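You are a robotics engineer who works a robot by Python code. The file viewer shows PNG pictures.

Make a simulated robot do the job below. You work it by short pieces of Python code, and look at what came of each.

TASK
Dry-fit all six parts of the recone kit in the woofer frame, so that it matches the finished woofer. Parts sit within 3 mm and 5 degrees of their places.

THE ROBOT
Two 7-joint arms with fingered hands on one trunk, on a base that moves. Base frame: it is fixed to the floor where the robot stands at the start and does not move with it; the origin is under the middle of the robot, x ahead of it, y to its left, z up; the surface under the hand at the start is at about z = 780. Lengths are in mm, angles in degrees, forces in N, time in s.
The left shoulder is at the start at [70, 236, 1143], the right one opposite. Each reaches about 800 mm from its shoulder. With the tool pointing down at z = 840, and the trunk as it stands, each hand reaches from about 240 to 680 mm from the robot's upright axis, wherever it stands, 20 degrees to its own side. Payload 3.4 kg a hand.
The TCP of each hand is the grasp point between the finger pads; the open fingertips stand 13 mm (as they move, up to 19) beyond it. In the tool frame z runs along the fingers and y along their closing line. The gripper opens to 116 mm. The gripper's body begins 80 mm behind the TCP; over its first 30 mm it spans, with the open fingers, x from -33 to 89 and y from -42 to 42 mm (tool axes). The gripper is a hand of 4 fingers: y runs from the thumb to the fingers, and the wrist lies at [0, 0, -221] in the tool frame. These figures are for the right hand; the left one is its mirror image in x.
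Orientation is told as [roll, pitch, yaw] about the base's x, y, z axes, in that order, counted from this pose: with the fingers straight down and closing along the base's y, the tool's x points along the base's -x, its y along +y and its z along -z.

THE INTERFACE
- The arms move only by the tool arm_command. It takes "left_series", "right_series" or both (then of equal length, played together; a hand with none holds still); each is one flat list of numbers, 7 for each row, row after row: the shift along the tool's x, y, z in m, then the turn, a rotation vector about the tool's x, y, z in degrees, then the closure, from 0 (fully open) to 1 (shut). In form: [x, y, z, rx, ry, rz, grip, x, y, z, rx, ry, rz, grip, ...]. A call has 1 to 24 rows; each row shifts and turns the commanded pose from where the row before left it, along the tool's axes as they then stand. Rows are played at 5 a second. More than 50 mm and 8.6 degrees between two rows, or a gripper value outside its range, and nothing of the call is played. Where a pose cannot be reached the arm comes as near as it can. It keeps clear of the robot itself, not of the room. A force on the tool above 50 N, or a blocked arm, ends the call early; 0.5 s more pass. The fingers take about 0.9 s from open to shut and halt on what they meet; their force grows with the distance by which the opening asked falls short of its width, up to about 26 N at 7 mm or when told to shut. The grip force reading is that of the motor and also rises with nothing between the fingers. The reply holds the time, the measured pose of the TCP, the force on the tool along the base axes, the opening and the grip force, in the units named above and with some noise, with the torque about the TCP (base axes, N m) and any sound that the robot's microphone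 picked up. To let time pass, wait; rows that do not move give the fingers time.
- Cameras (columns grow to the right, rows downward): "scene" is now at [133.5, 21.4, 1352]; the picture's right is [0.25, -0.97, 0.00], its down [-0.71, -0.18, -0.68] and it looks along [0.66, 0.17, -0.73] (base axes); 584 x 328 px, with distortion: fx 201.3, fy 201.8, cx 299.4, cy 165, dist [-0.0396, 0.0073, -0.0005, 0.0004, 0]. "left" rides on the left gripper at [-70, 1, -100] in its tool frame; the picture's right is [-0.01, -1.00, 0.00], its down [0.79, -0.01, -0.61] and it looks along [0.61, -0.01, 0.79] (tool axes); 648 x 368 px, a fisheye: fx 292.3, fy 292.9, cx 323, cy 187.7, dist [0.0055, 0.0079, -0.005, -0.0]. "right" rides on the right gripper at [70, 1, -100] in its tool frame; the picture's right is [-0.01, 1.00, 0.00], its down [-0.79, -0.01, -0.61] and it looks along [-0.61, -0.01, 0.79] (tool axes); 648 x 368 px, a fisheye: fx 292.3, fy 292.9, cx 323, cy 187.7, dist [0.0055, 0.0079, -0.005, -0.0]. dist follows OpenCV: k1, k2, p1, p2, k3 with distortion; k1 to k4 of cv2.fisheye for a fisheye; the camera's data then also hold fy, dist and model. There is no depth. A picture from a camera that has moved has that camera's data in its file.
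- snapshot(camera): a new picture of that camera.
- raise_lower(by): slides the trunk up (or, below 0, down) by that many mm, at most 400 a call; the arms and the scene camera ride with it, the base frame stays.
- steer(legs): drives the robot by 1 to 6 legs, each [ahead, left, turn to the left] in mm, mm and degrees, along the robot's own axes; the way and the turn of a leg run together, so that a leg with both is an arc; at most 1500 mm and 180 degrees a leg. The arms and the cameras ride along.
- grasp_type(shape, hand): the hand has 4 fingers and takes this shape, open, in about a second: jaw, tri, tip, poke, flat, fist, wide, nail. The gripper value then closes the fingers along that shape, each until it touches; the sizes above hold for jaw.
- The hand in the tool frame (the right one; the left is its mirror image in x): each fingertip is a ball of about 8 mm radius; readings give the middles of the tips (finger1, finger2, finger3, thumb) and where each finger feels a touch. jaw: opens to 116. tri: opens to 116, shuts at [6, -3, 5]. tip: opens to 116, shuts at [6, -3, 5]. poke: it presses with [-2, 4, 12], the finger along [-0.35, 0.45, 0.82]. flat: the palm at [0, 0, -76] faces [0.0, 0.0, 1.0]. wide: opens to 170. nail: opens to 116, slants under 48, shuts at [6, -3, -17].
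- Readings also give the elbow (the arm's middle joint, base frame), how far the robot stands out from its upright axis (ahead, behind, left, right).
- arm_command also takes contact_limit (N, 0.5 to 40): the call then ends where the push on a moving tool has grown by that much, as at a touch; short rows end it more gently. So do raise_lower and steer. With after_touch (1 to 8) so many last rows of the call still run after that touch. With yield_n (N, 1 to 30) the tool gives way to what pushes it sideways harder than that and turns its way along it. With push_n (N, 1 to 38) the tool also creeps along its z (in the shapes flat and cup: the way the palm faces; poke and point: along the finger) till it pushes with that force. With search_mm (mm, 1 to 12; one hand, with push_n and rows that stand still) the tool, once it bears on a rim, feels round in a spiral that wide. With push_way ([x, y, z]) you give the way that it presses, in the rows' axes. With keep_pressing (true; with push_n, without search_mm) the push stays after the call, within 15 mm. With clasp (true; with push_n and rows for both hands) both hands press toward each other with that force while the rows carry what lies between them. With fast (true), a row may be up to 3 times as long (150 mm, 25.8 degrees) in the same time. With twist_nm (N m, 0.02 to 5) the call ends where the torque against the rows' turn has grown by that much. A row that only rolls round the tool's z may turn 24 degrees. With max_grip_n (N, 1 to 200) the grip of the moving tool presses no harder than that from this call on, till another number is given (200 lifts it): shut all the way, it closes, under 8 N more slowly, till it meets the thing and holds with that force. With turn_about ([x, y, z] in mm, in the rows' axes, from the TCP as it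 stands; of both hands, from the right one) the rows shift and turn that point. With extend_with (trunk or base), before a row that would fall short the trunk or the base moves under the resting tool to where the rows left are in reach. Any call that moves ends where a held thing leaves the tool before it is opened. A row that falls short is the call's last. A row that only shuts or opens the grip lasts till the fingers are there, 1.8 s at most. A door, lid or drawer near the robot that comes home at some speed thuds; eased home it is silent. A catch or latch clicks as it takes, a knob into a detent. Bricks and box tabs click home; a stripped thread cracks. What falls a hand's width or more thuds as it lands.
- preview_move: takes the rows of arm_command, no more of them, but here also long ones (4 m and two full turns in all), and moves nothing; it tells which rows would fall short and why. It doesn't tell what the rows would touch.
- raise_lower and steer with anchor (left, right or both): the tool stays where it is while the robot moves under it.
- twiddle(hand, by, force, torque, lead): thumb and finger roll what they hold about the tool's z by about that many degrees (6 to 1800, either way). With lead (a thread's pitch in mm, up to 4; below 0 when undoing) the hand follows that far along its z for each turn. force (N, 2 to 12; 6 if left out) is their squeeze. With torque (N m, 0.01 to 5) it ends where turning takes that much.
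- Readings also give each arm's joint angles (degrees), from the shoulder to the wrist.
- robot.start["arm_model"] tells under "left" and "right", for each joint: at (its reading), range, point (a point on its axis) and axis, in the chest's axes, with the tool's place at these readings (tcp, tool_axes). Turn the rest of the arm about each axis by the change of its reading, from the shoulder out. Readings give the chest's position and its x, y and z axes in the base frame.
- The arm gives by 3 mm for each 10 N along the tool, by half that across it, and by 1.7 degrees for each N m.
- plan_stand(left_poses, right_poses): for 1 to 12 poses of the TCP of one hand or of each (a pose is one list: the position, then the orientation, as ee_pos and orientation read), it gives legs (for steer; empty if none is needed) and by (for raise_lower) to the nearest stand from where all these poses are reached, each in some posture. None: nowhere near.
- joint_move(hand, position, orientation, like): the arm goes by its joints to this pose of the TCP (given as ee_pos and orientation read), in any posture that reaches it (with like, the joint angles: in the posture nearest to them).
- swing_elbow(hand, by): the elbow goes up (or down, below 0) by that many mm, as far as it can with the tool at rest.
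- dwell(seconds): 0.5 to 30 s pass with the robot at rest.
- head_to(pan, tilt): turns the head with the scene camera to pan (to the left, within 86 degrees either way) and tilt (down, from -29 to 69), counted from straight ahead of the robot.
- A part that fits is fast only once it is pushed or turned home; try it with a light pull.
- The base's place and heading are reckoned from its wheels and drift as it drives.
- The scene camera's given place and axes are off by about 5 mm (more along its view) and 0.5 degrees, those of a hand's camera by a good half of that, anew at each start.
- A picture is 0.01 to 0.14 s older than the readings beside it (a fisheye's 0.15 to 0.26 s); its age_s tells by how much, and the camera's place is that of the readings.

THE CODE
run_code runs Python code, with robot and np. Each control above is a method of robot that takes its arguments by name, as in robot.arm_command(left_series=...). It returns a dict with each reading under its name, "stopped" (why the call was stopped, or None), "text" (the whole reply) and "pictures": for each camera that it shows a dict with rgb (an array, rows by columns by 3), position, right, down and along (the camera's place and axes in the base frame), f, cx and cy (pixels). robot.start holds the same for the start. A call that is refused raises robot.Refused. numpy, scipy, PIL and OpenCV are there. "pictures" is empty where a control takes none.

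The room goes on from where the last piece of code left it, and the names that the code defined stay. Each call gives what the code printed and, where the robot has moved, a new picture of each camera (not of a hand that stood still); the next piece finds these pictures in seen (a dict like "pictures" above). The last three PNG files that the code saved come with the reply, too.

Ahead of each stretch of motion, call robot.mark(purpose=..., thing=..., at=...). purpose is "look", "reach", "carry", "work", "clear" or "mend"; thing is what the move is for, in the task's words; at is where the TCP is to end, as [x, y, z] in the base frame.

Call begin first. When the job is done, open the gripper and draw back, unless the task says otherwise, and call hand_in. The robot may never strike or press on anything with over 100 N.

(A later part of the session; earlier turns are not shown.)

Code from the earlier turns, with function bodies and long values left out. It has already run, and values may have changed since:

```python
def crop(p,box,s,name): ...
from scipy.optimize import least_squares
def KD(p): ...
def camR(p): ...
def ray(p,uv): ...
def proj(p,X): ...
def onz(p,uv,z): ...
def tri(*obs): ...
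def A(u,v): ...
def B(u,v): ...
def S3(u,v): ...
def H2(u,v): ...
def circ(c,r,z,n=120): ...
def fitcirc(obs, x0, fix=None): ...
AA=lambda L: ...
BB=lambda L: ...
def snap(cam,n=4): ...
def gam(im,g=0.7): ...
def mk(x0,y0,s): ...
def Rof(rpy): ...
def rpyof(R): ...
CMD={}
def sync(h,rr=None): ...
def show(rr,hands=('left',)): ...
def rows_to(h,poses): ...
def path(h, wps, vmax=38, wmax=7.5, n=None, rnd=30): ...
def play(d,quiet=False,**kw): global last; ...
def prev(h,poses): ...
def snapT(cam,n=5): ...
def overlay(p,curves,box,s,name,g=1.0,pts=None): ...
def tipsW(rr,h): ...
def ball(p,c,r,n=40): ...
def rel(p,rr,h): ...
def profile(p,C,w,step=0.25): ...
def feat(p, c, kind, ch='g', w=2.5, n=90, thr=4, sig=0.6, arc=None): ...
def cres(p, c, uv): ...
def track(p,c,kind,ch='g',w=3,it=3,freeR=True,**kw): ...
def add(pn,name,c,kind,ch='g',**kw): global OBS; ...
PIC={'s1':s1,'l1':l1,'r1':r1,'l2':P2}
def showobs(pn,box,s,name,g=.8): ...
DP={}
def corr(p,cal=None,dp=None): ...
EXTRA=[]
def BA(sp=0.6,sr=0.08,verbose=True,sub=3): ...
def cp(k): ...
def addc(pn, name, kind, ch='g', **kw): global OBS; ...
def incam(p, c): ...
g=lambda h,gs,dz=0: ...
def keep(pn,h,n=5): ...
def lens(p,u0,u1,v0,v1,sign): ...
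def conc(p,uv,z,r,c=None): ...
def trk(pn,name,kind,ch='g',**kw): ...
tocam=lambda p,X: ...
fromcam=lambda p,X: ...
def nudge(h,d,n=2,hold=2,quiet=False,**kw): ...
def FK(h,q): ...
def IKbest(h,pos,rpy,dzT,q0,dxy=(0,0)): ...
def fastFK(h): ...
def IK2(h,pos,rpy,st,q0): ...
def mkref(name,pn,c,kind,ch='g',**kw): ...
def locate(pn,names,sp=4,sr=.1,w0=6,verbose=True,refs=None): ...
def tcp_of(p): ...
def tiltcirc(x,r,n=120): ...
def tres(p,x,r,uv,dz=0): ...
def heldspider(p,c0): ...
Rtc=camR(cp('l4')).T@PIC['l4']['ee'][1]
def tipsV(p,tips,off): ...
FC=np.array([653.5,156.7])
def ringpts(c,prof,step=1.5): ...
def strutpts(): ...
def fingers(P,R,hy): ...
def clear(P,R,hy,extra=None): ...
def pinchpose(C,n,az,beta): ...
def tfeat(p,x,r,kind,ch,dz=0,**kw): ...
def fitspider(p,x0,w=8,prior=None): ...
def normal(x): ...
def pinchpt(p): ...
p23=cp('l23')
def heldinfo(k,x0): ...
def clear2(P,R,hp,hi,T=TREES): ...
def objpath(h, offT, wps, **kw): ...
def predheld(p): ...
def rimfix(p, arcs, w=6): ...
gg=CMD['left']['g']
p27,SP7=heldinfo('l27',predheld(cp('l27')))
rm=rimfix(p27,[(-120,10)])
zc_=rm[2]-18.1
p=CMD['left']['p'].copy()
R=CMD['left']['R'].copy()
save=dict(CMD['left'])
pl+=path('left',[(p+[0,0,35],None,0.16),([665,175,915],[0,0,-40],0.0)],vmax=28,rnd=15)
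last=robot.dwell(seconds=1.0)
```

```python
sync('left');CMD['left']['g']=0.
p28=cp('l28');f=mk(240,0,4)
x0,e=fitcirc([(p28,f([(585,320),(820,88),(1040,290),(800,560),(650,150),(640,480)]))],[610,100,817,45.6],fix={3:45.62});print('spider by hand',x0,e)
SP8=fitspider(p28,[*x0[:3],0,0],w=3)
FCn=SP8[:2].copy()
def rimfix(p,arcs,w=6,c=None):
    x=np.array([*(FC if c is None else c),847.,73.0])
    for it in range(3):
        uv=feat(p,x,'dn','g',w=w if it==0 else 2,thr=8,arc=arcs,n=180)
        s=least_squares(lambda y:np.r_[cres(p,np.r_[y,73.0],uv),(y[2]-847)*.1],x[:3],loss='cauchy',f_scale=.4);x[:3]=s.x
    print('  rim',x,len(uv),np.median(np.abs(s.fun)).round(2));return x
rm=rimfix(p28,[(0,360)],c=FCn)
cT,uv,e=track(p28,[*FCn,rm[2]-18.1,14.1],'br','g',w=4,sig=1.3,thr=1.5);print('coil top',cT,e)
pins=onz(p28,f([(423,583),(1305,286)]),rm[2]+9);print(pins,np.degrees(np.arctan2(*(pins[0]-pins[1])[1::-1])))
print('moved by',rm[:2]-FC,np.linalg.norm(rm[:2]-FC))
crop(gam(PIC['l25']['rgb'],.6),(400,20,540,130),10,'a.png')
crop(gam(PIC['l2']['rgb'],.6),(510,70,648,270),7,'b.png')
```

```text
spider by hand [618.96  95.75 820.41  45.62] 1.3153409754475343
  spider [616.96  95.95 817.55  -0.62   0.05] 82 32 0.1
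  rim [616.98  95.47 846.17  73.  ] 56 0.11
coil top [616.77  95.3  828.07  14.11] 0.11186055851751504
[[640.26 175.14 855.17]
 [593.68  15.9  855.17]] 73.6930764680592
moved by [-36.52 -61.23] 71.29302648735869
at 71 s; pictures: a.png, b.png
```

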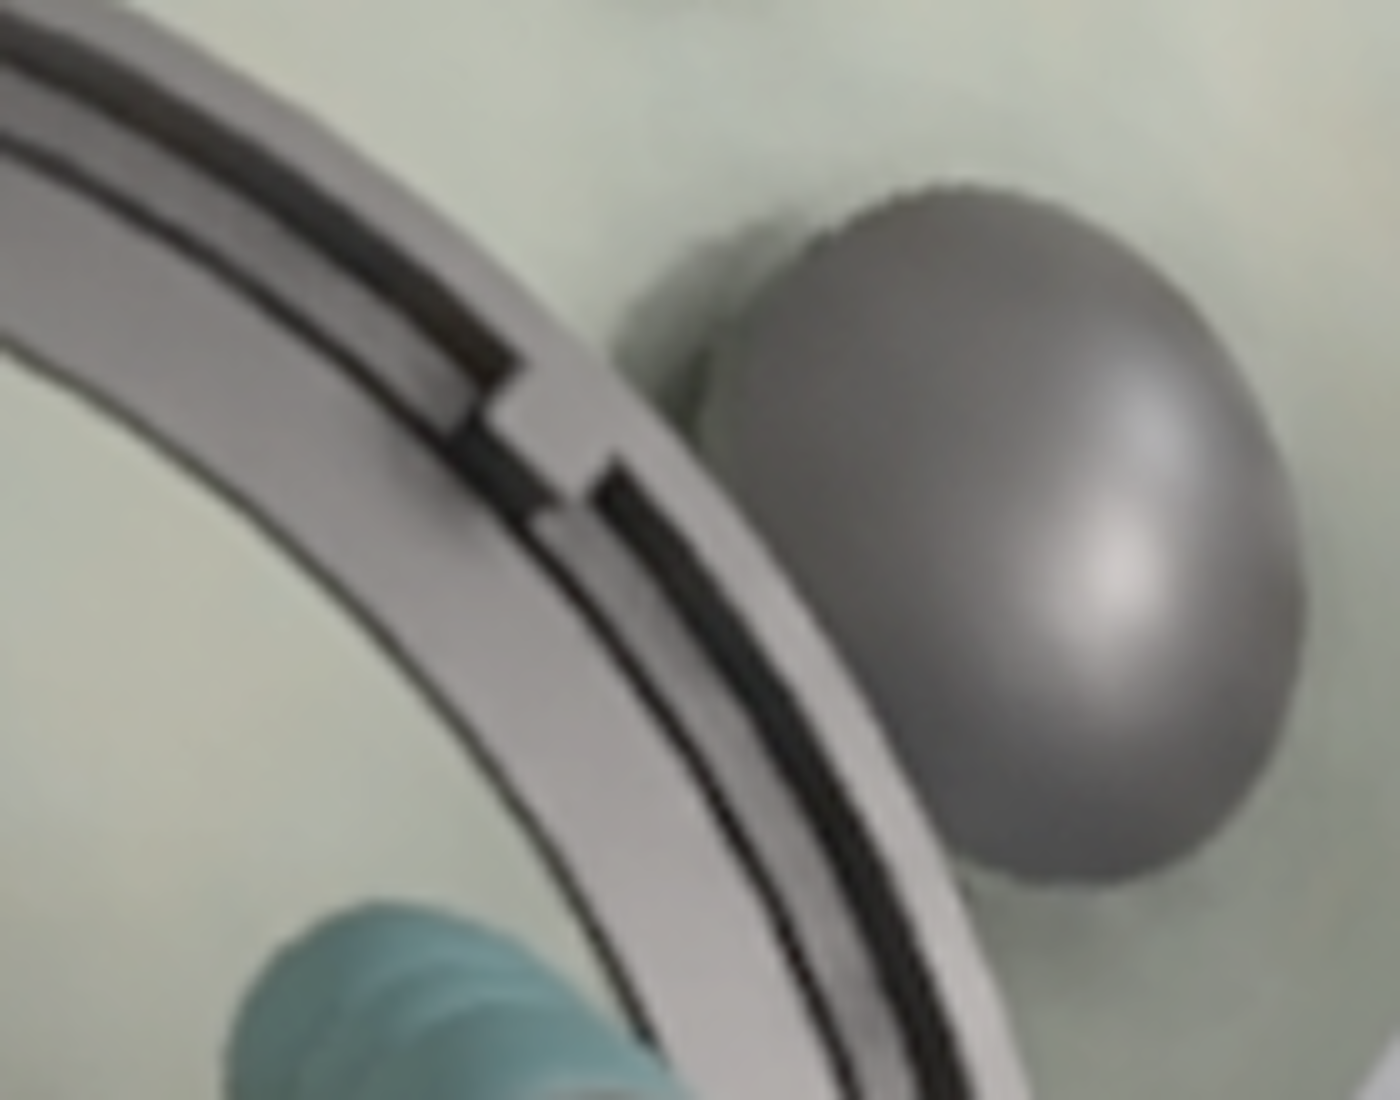

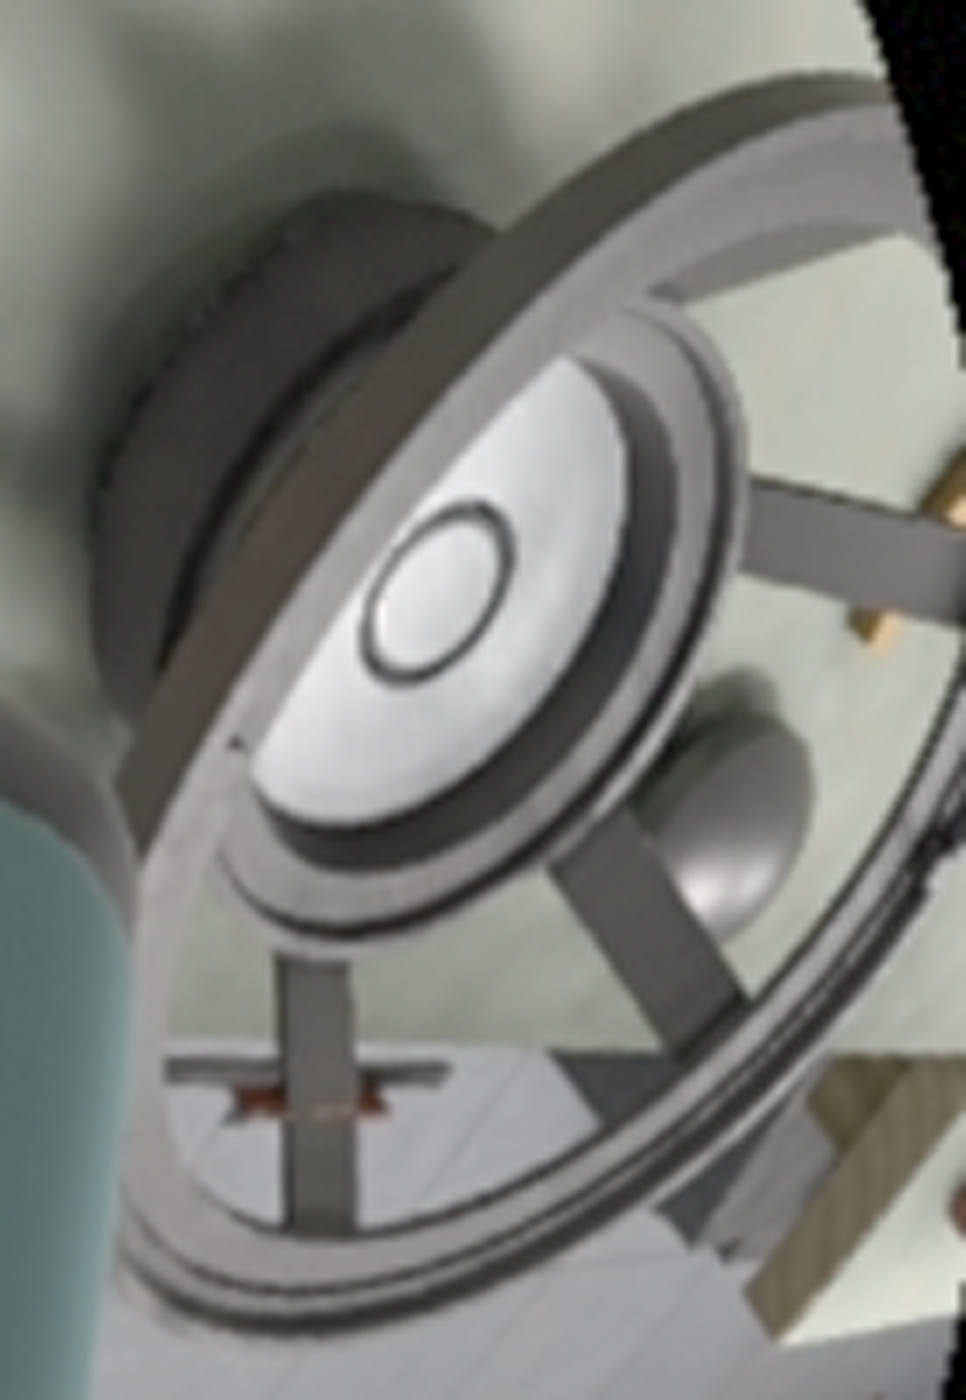

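```python
FCn=rm[:2].copy();az=43.5;e_=np.array([np.cos(np.radians(az)),np.sin(np.radians(az))])
eoff=PIC['l28']['ee'][0]-tcp_of(p28);print(eoff)
Pp=np.array([*(FCn+77.8*e_),rm[2]-0.8+9.5])+eoff
robot.mark(purpose="mend",thing="woofer frame",at=[float(v) for v in Pp])
pl=path('left',[(Pp+[0,0,28],[0,0,az-90],0.70)],vmax=18,n=5);prev('left',pl)
save=dict(CMD['left']);CMD['left']=dict(p=pl[-1][0],R=pl[-1][1],g=.70);pl2=path('left',[(Pp,None,None)],n=6);CMD['left']=save
play({'left':pl},quiet=True)
play({'left':pl2+[pl2[-1]]*3},contact_limit=3)
keep('l29','left');p29=cp('l29');rm=rimfix(p29,[(0,360)],c=FCn)
T=tipsV(p29,last['left_fingertips'],[0,0,4.5]);print(np.c_[np.linalg.norm(T[:,:2]-rm[:2],axis=1),T[:,2]-rm[2]])
crop(gam(p29['rgb'],.6),(200,0,648,300),3,'a.png')
```

```text
[ 1.02  1.96 -0.3 ]
every row is in reach
left fingertips at the last pose, as now bent (base frame): [[736.0, 183.0, 879.0], [710.0, 210.0, 879.0], [614.0, 120.0, 878.0], [640.0, 92.0, 877.0]]
left measured-commanded [-0.74 -0.48 -0.26]
t 74.4 stopped: None
   left_ee_pos: [673.9, 151.0, 854.8]
   left_orientation: [-0.2, 0.3, -46.2]
   left_wrist_force: [0.7, 0.6, -0.7]
   left_mean force: [0.07, 0.27, -0.02]
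   left_wrist_torque: [0.02, 0.01, 0.02]
   left_width: 34.4
   left_grasp_force: 0.1
   left_shape: jaw
   left_fingertips: [[-18.4, 24.7, 3.2], [18.9, 25.2, 5.8], [18.1, -24.4, 4.0], [-19.0, -25.3, 5.0]]
   left_joint angles: [-47.2, 134.8, 27.1, 124.1, -78.6, 51.3, -73.0]
   left_elbow: [539.4, 352.1, 1261.5]
   left joints allow a turn about the tool's z of: [100.0, -250.0]
left measured-commanded [-0.54  0.02  0.24]
  rim [616.78  95.66 847.19  73.  ] 66 0.12
[[103.8    0.4 ]
 [104.41  -1.9 ]
 [ 56.09   0.01]
 [ 55.49  -1.28]]
at 74 s; pictures: scene, left, a.png
```

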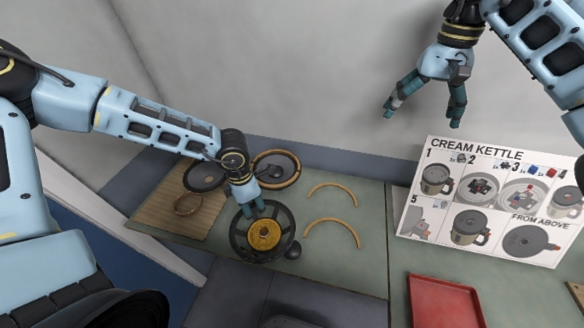

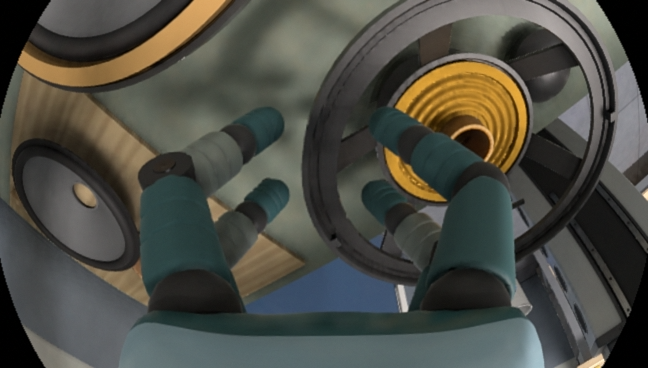

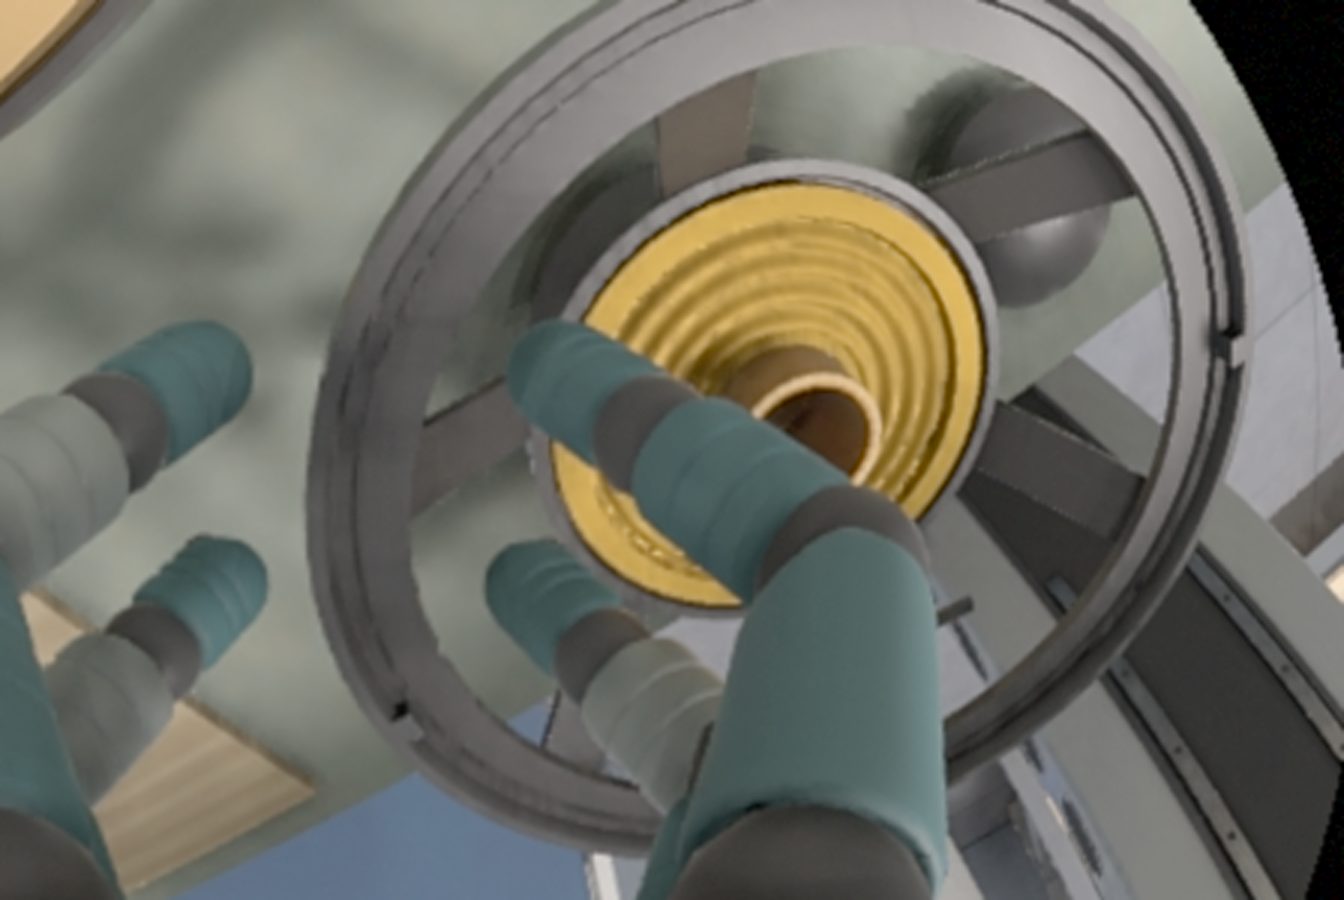

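```python
play({'left':g('left',[1.0,1.0,1.0])},max_grip_n=14)
offF=CMD['left']['R'].T@(np.array([*rm[:2],rm[2]])-tcp_of(p29))
c0=CMD['left']['p']+CMD['left']['R']@offF
pl=objpath('left',offF,[(c0+[*(FC-rm[:2]),0],[0,0,az-90+12.2],None)],n=10)
prev('left',pl)
```

```text
t 76.7 stopped: None
   left_ee_pos: [674.5, 151.1, 853.5]
   left_orientation: [-0.2, 0.3, -46.2]
   left_wrist_force: [-1.2, -0.5, 0.6]
   left_mean force: [-0.5, -0.13, 0.12]
   left_wrist_torque: [0.04, -0.02, 0.0]
   left_width: 9.6
   left_grasp_force: 11.5
   left_shape: jaw
   left_fingertips: [[-18.5, 12.9, 4.1], [19.1, 14.1, 4.6], [19.3, -12.1, 4.3], [-17.5, -10.2, 3.8]]
   left_touch: [[-17.7, 8.4, 3.8], [16.5, 8.1, 4.0], [20.4, -7.0, 3.1], [-20.9, -5.4, 3.8]]
   left_joint angles: [-47.3, 134.9, 27.0, 124.1, -78.7, 51.2, -72.9]
   left_elbow: [539.4, 352.1, 1261.5]
   left joints allow a turn about the tool's z of: [100.0, -250.0]
left measured-commanded [ 0.06  0.12 -1.06]
every row is in reach
left fingertips at the last pose, as now bent (base frame): [[722.0, 223.0, 851.0], [691.0, 244.0, 851.0], [677.0, 224.0, 851.0], [708.0, 204.0, 851.0]]
at 77 s; pictures: scene, left
```

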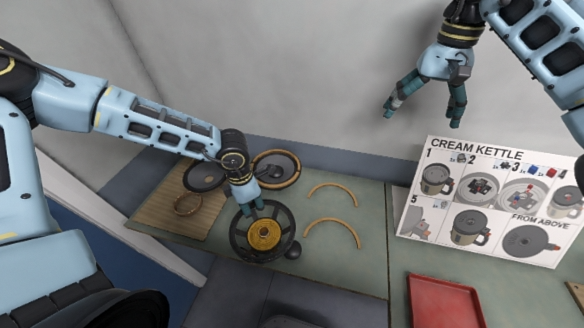

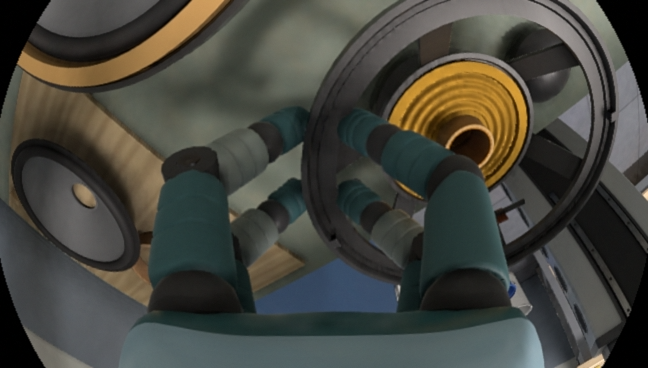

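```python
robot.mark(purpose="mend",thing="woofer frame",at=[float(v) for v in pl[-1][0]])
play({'left':pl+[pl[-1]]*2},contact_limit=14)
keep('l30','left');p30=cp('l30');rm=rimfix(p30,[(0,360)],c=FC,w=12)
crop(gam(p30['rgb'],.6),(200,0,648,300),3,'a.png')
```

```text
t 81.0 stopped: None
   left_ee_pos: [698.4, 221.9, 853.0]
   left_orientation: [0.0, 0.1, -34.6]
   left_wrist_force: [-1.8, -2.2, -0.5]
   left_mean force: [-1.44, -2.23, -0.2]
   left_wrist_torque: [0.03, -0.05, -0.02]
   left_width: 5.9
   left_grasp_force: 14.1
   left_shape: jaw
   left_fingertips: [[-19.6, 6.4, 1.1], [19.0, 4.5, 0.8], [19.9, -6.2, 3.3], [-18.7, -7.0, 2.0]]
   left_touch: [-, [18.7, 1.6, -3.6], -, -]
   left_joint angles: [-42.1, 125.1, 18.8, 118.3, -78.1, 53.9, -76.6]
   left_elbow: [505.9, 387.6, 1250.0]
   left joints allow a turn about the tool's z of: [90.0, -260.0]
left measured-commanded [-0.19 -0.76 -1.56]
  rim [655.06 158.4  851.33  73.  ] 66 0.42
at 81 s; pictures: scene, left, a.png
```

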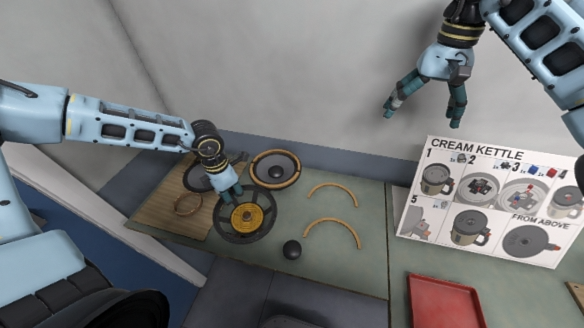

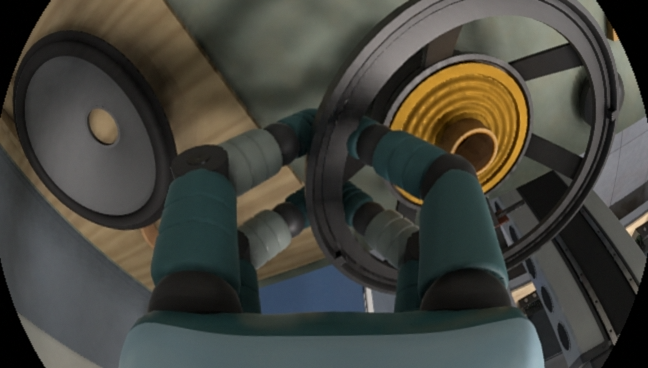

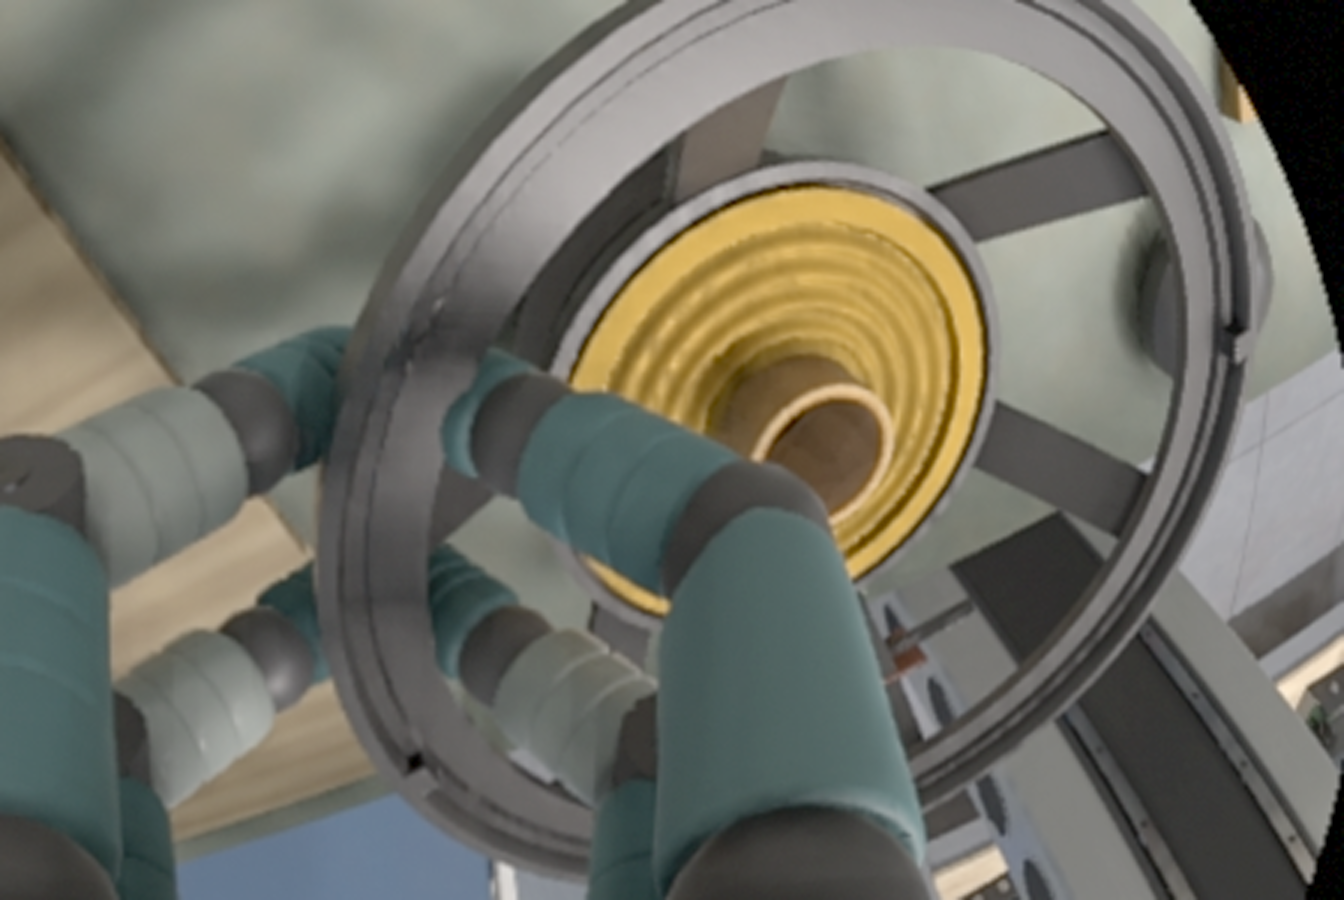

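```python
robot.mark(purpose="clear",thing="woofer frame",at=[698,222,900])
p=CMD['left']['p'].copy();R=CMD['left']['R'].copy()
play({'left':[(p+[0,0,-2],R,0.95),(p+[0,0,-4],R,0.9),(p+[0,0,-4],R,0.84),(p+[0,0,-3],R,0.76),(p+[0,0,-1],R,0.68),(p+[0,0,0],R,0.68)]})
keep('l31','left',2);p31=cp('l31');rm=rimfix(p31,[(0,360)],c=FC,w=12)
T=tipsV(p31,last['left_fingertips'],[0,0,4.5]);rr=np.c_[np.linalg.norm(T[:,:2]-rm[:2],axis=1),T[:,2]-rm[2]];print(rr)
if rr[:2,0].min()>99 and rr[2:,0].max()<62:
    play({'left':path('left',[(p+[0,0,22],None,None)],n=4)},contact_limit=2.5)
```

```text
t 83.3 stopped: None
   left_ee_pos: [698.5, 222.4, 854.0]
   left_orientation: [0.1, 0.2, -34.6]
   left_wrist_force: [0.6, -0.2, 0.7]
   left_wrist_torque: [0.0, 0.01, -0.01]
   left_width: 38.6
   left_grasp_force: 0.2
   left_shape: jaw
   left_fingertips: [[-19.4, 26.8, 3.4], [18.7, 27.4, 3.9], [18.7, -26.7, 4.8], [-17.9, -27.1, 3.9]]
   left_joint angles: [-41.9, 125.2, 18.9, 118.1, -77.7, 54.3, -76.8]
   left_elbow: [507.3, 390.5, 1247.9]
   left joints allow a turn about the tool's z of: [90.0, -260.0]
left measured-commanded [-0.09 -0.26 -0.56]
  rim [659.74 158.26 853.96  73.  ] 76 0.56
[[101.83  -7.86]
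 [104.04  -8.15]
 [ 52.75  -9.  ]
 [ 48.69  -8.31]]
t 84.8 stopped: None
   left_ee_pos: [697.9, 223.1, 876.7]
   left_orientation: [0.1, 0.1, -34.6]
   left_wrist_force: [-0.2, 0.4, -0.8]
   left_wrist_torque: [0.01, -0.02, -0.03]
   left_width: 38.6
   left_grasp_force: 0.0
   left_shape: jaw
   left_fingertips: [[-19.4, 26.8, 3.4], [18.7, 27.4, 3.9], [18.7, -26.7, 4.8], [-17.9, -27.1, 3.9]]
   left_joint angles: [-37.5, 123.9, 18.7, 119.3, -75.9, 57.6, -77.8]
   left_elbow: [495.9, 392.1, 1250.9]
   left joints allow a turn about the tool's z of: [90.0, -260.0]
left measured-commanded [-0.69  0.44  0.14]
at 85 s; pictures: scene, left
```

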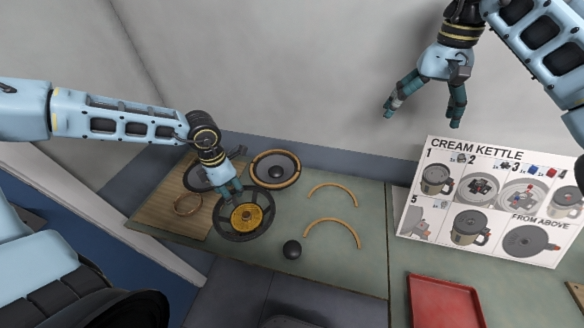

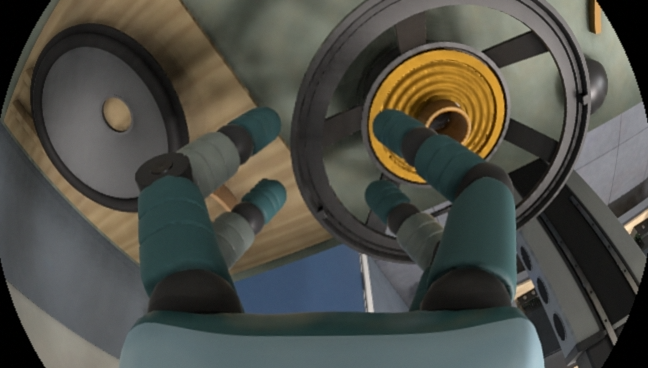

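```python
keep('l32','left');p32=cp('l32')
SP9=fitspider(p32,[655,158,817.5,0,0],w=6);rm=rimfix(p32,[(0,360)],c=SP9[:2],w=6)
crop(gam(p32['rgb'],.55),(10,10,260,230),6,'a.png')
crop(gam(p32['rgb'],.6),(280,0,620,270),4,'b.png')
crop(gam(PIC['l30']['rgb'],.5),(0,20,200,240),6,'c.png')
```

```text
spider [657.72 163.34 818.53  -0.48   0.14] 76 18 0.12
  rim [657.68 163.12 847.39  73.  ] 67 0.14
at 85 s; pictures: a.png, b.png, c.png
```

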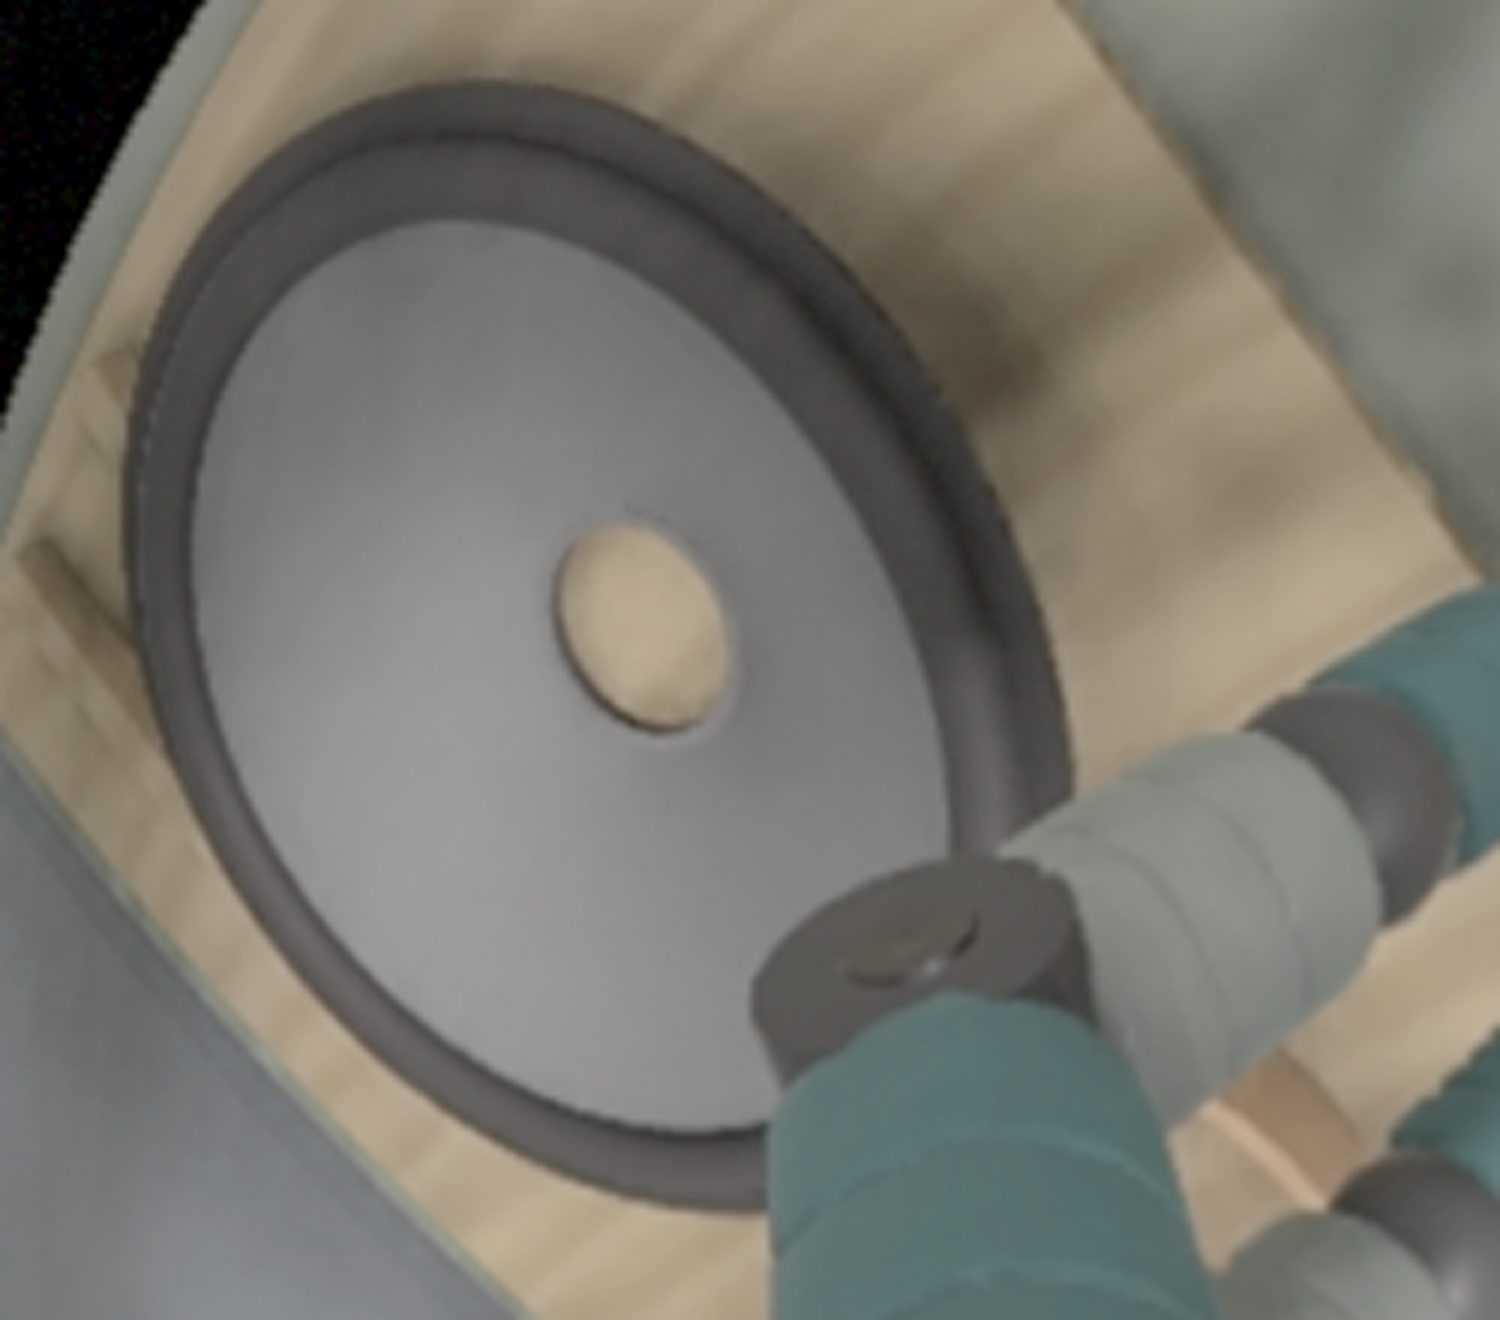

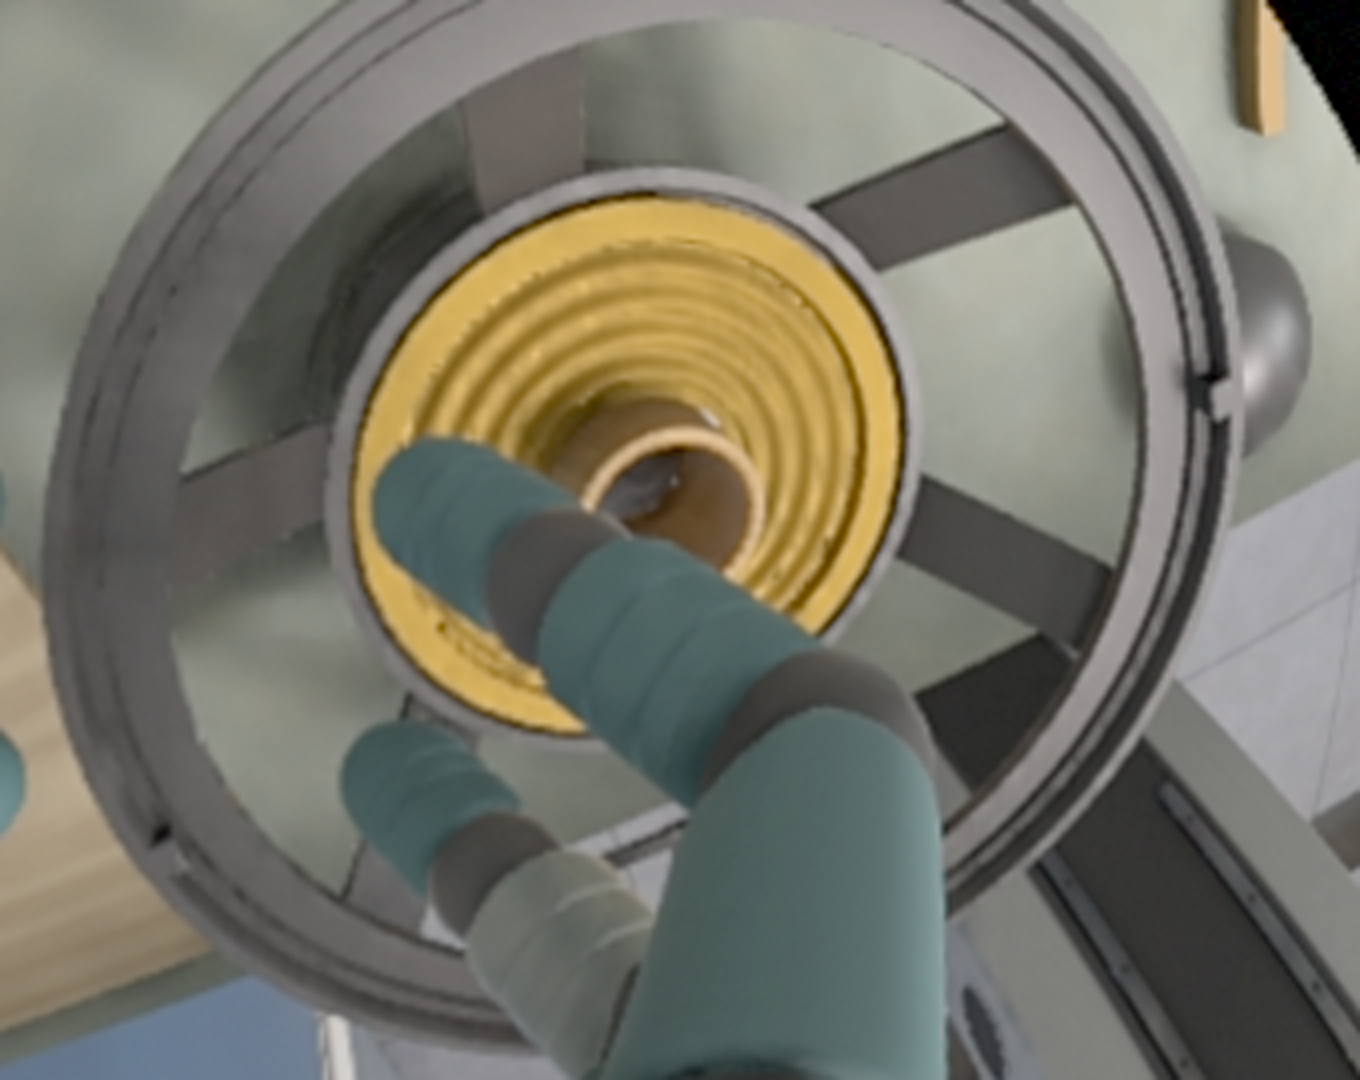

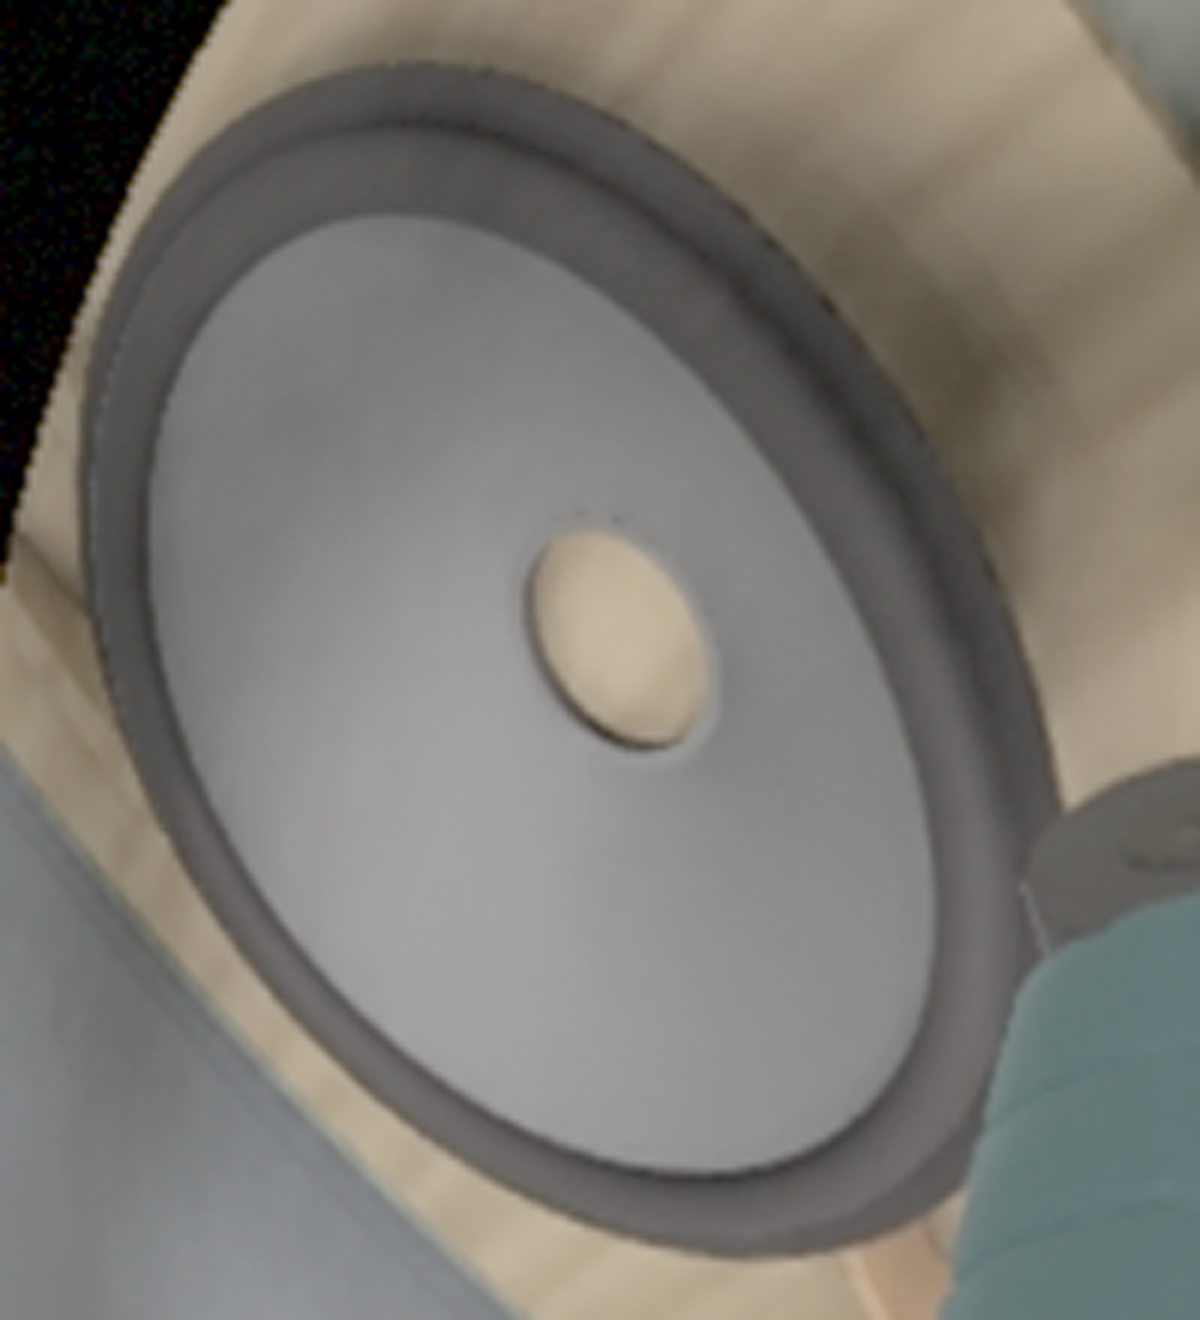

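```python
FC=np.array([657.7,163.1])
OBS=[];EXTRA[:]=[];CIR={'coneO':np.array([792,361,812.5,80.]),'coneH':np.array([792,361,783.5,15.5])}
for k in['l14','l20','l21','l22','l23','l25','l26','l28','l29','l30','l32']:
    DP.pop(k,None)
    try:
        addc(k,'coneO','up','r',w=6,thr=10,n=120)
    except Exception as ex:print(k,ex)
fa=mk(10,10,6)
print('hole l32',fitcirc([(p32,fa([(550,600),(575,690),(660,735),(700,725)]))],[792,361,785,16],fix={2:785.5,3:16}))
print('outer l32',fitcirc([(p32,fa([(123,500),(480,80),(800,225),(1000,510),(1075,790),(200,220),(760,1212),(500,1140),(200,830)]))],[792,361,812,80],fix={2:812.5}))
```

```text
l14 coneO [795.35 361.48 812.5   81.43] 35 0.09
l20 coneO [792.22 359.69 812.5   79.77] 102 0.21
l21 coneO [792.16 359.76 812.5   79.81] 103 0.21
l22 coneO [795.47 362.95 812.5   80.17] 63 0.24
l23 coneO [792.78 360.6  812.5   80.43] 64 0.21
l25 coneO [793.84 360.88 812.5   80.39] 87 0.17
l26 coneO [793.37 360.41 812.5   80.35] 88 0.21
l28 coneO [792.35 360.26 812.5   80.07] 77 0.21
l29 coneO [791.74 361.31 812.5   80.05] 88 0.2
l30 coneO [792.76 359.89 812.5   79.45] 97 0.21
l32 coneO [792.55 363.66 812.5   80.85] 92 0.2
hole l32 (array([792.47, 363.39, 785.5 ,  16.  ]), np.float64(0.3152293334747181))
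outer l32 (array([793.02, 363.49, 812.5 ,  80.47]), np.float64(0.43522368336635203))
at 85 s; pictures: none, as the robot has not moved
```

```python
sync('left');CMD['left']['g']=0.68
robot.mark(purpose="reach",thing="cone",at=[794,362,845])
pl=path('left',[([712,244,897],[0,0,-32],0.55),([775,335,880],[0,0,-22],0.1),([793.7,362.5,850],[0,0,-20],0.0)],rnd=30);prev('left',pl)
play({'left':pl},quiet=True)
last=robot.grasp_type(shape='wide',hand='left');show(last)
keep('l33','left');crop(gam(PIC['l33']['rgb'],.6),(0,0,648,368),2.5,'a.png')
```

```text
every row is in reach
left fingertips at the last pose, as now bent (base frame): [[821.0, 382.0, 846.0], [785.0, 395.0, 846.0], [767.0, 344.0, 845.0], [802.0, 331.0, 846.0]]
left measured-commanded [ 0.   2.  -0.3]
t 87.6 stopped: None
   left_ee_pos: [793.8, 364.5, 849.6]
   left_orientation: [-0.1, 0.0, -19.8]
   left_wrist_force: [0.0, -0.5, 0.6]
   left_wrist_torque: [-0.03, -0.03, 0.01]
   left_width: 168.9
   left_grasp_force: 0.2
   left_shape: wide
   left_fingertips: [[-18.9, 91.5, -11.3], [19.6, 92.0, -12.6], [18.6, -92.7, -13.1], [-18.5, -94.0, -12.7]]
   left_joint angles: [-54.3, 123.4, 22.9, 82.0, -62.6, 59.3, -98.3]
   left_elbow: [524.6, 392.3, 1216.1]
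at 88 s; pictures: scene, left, a.png
```

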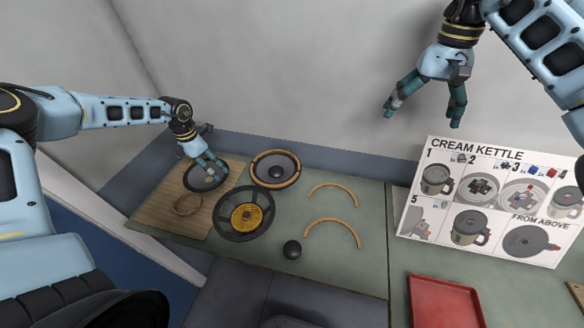

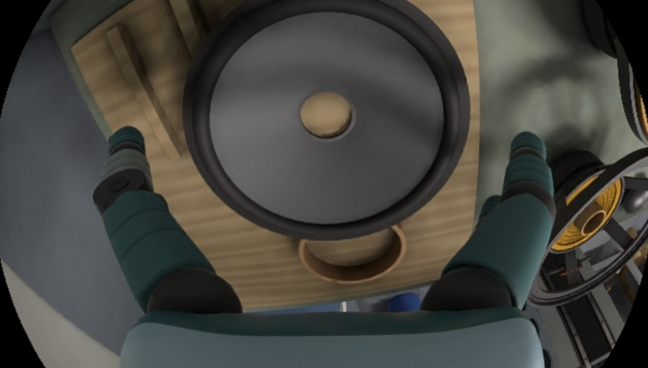

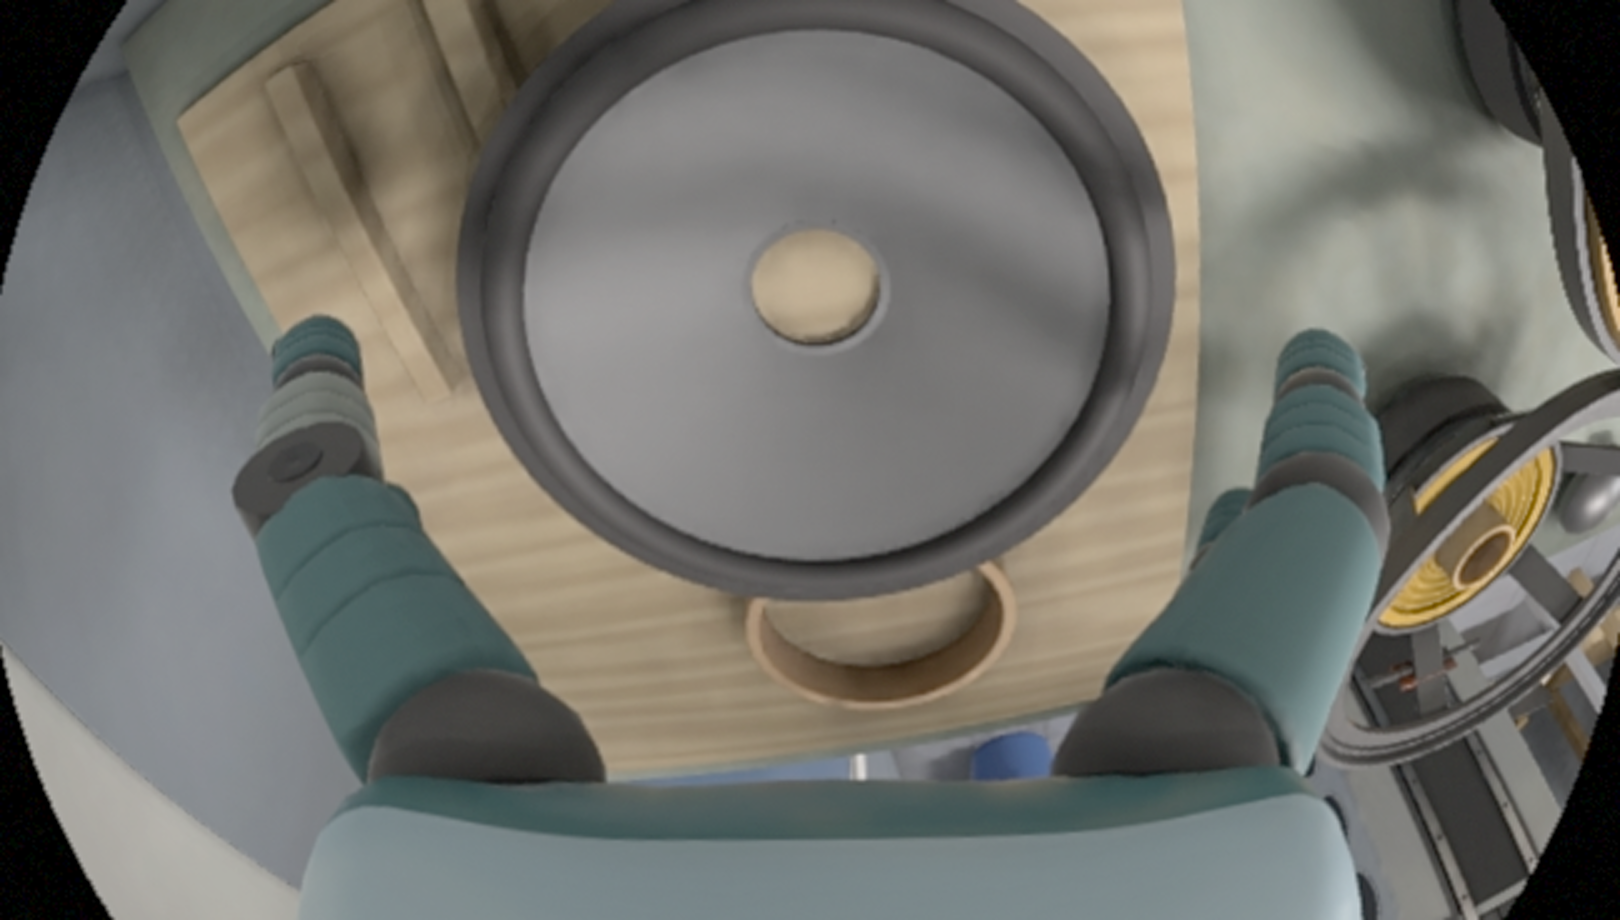

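```python
def onplane(p,uv,x=-19.1):
    R_=camR(p)@Rtc;o=R_.T@(p['position']-tcp_of(p));d=ray(p,uv)@R_
    return o+d*((x-o[0])/d[:,0])[:,None]
p33=cp('l33')
crop(gam(p33['rgb'],.6),(80,110,250,330),5,'a.png')
crop(gam(snapT('scene')[0]['rgb'],.6),(160,100,250,200),10,'b.png')
f=mk(0,0,2.5)
print('wide',onplane(p33,f([(317,345),(317,385),(305,480),(490,770)]))[:,1:])
print('wide R',onplane(p33,f([(1320,358),(1320,397),(1315,495),(1165,770)]))[:,1:])
f=mk(130,20,4)
print('jaw 100',onplane(p23,f([(252,428),(200,500),(50,650)]))[:,1:])
def fitcone(p,x0,w=6):
    x=np.array(x0,float)
    for it in range(3):
        ww=[w,3,2][it]
        uO=tfeat(p,x,80.1,'up','r',w=ww,thr=8,n=120);uI=tfeat(p,x,63.3,'dn','g',dz=1.0,w=ww+1,thr=3,n=120)
        s=least_squares(lambda x:np.r_[tres(p,x,80.1,uO),tres(p,x,63.3,uI,1.0)*.3],x,loss='cauchy',f_scale=.4);x=s.x
    print('  cone',x,len(uO),len(uI),np.median(np.abs(s.fun)).round(2));return x
CN=fitcone(p33,[793,361,812.5,0,0]);print('rel grip',CN[:3]-tcp_of(p33))
for z in[782.5,785]:
    print(z,track(p33,[CN[0],CN[1],z,15.7],'dn','y',w=3,thr=4)[0])
crop(gam(p33['rgb'],.6),(290,80,365,150),12,'c.png')
```

```text
wide [[ 91.5    3.52]
 [ 81.56 -11.4 ]
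 [ 67.67 -36.41]
 [ 27.05 -73.62]]
wide R [[-93.26   0.99]
 [-82.97 -13.41]
 [-64.58 -38.8 ]
 [-27.48 -74.07]]
jaw 100 [[ 58.54  10.11]
 [ 57.79  -6.17]
 [ 61.83 -31.13]]
  cone [792.31 361.46 813.86  -0.26   0.47] 87 120 0.1
rel grip [ -0.95  -0.48 -38.08]
782.5 [790.87 361.82 782.5   15.57]
785 [791.88 361.51 785.    15.34]
at 88 s; pictures: a.png, b.png, c.png
```

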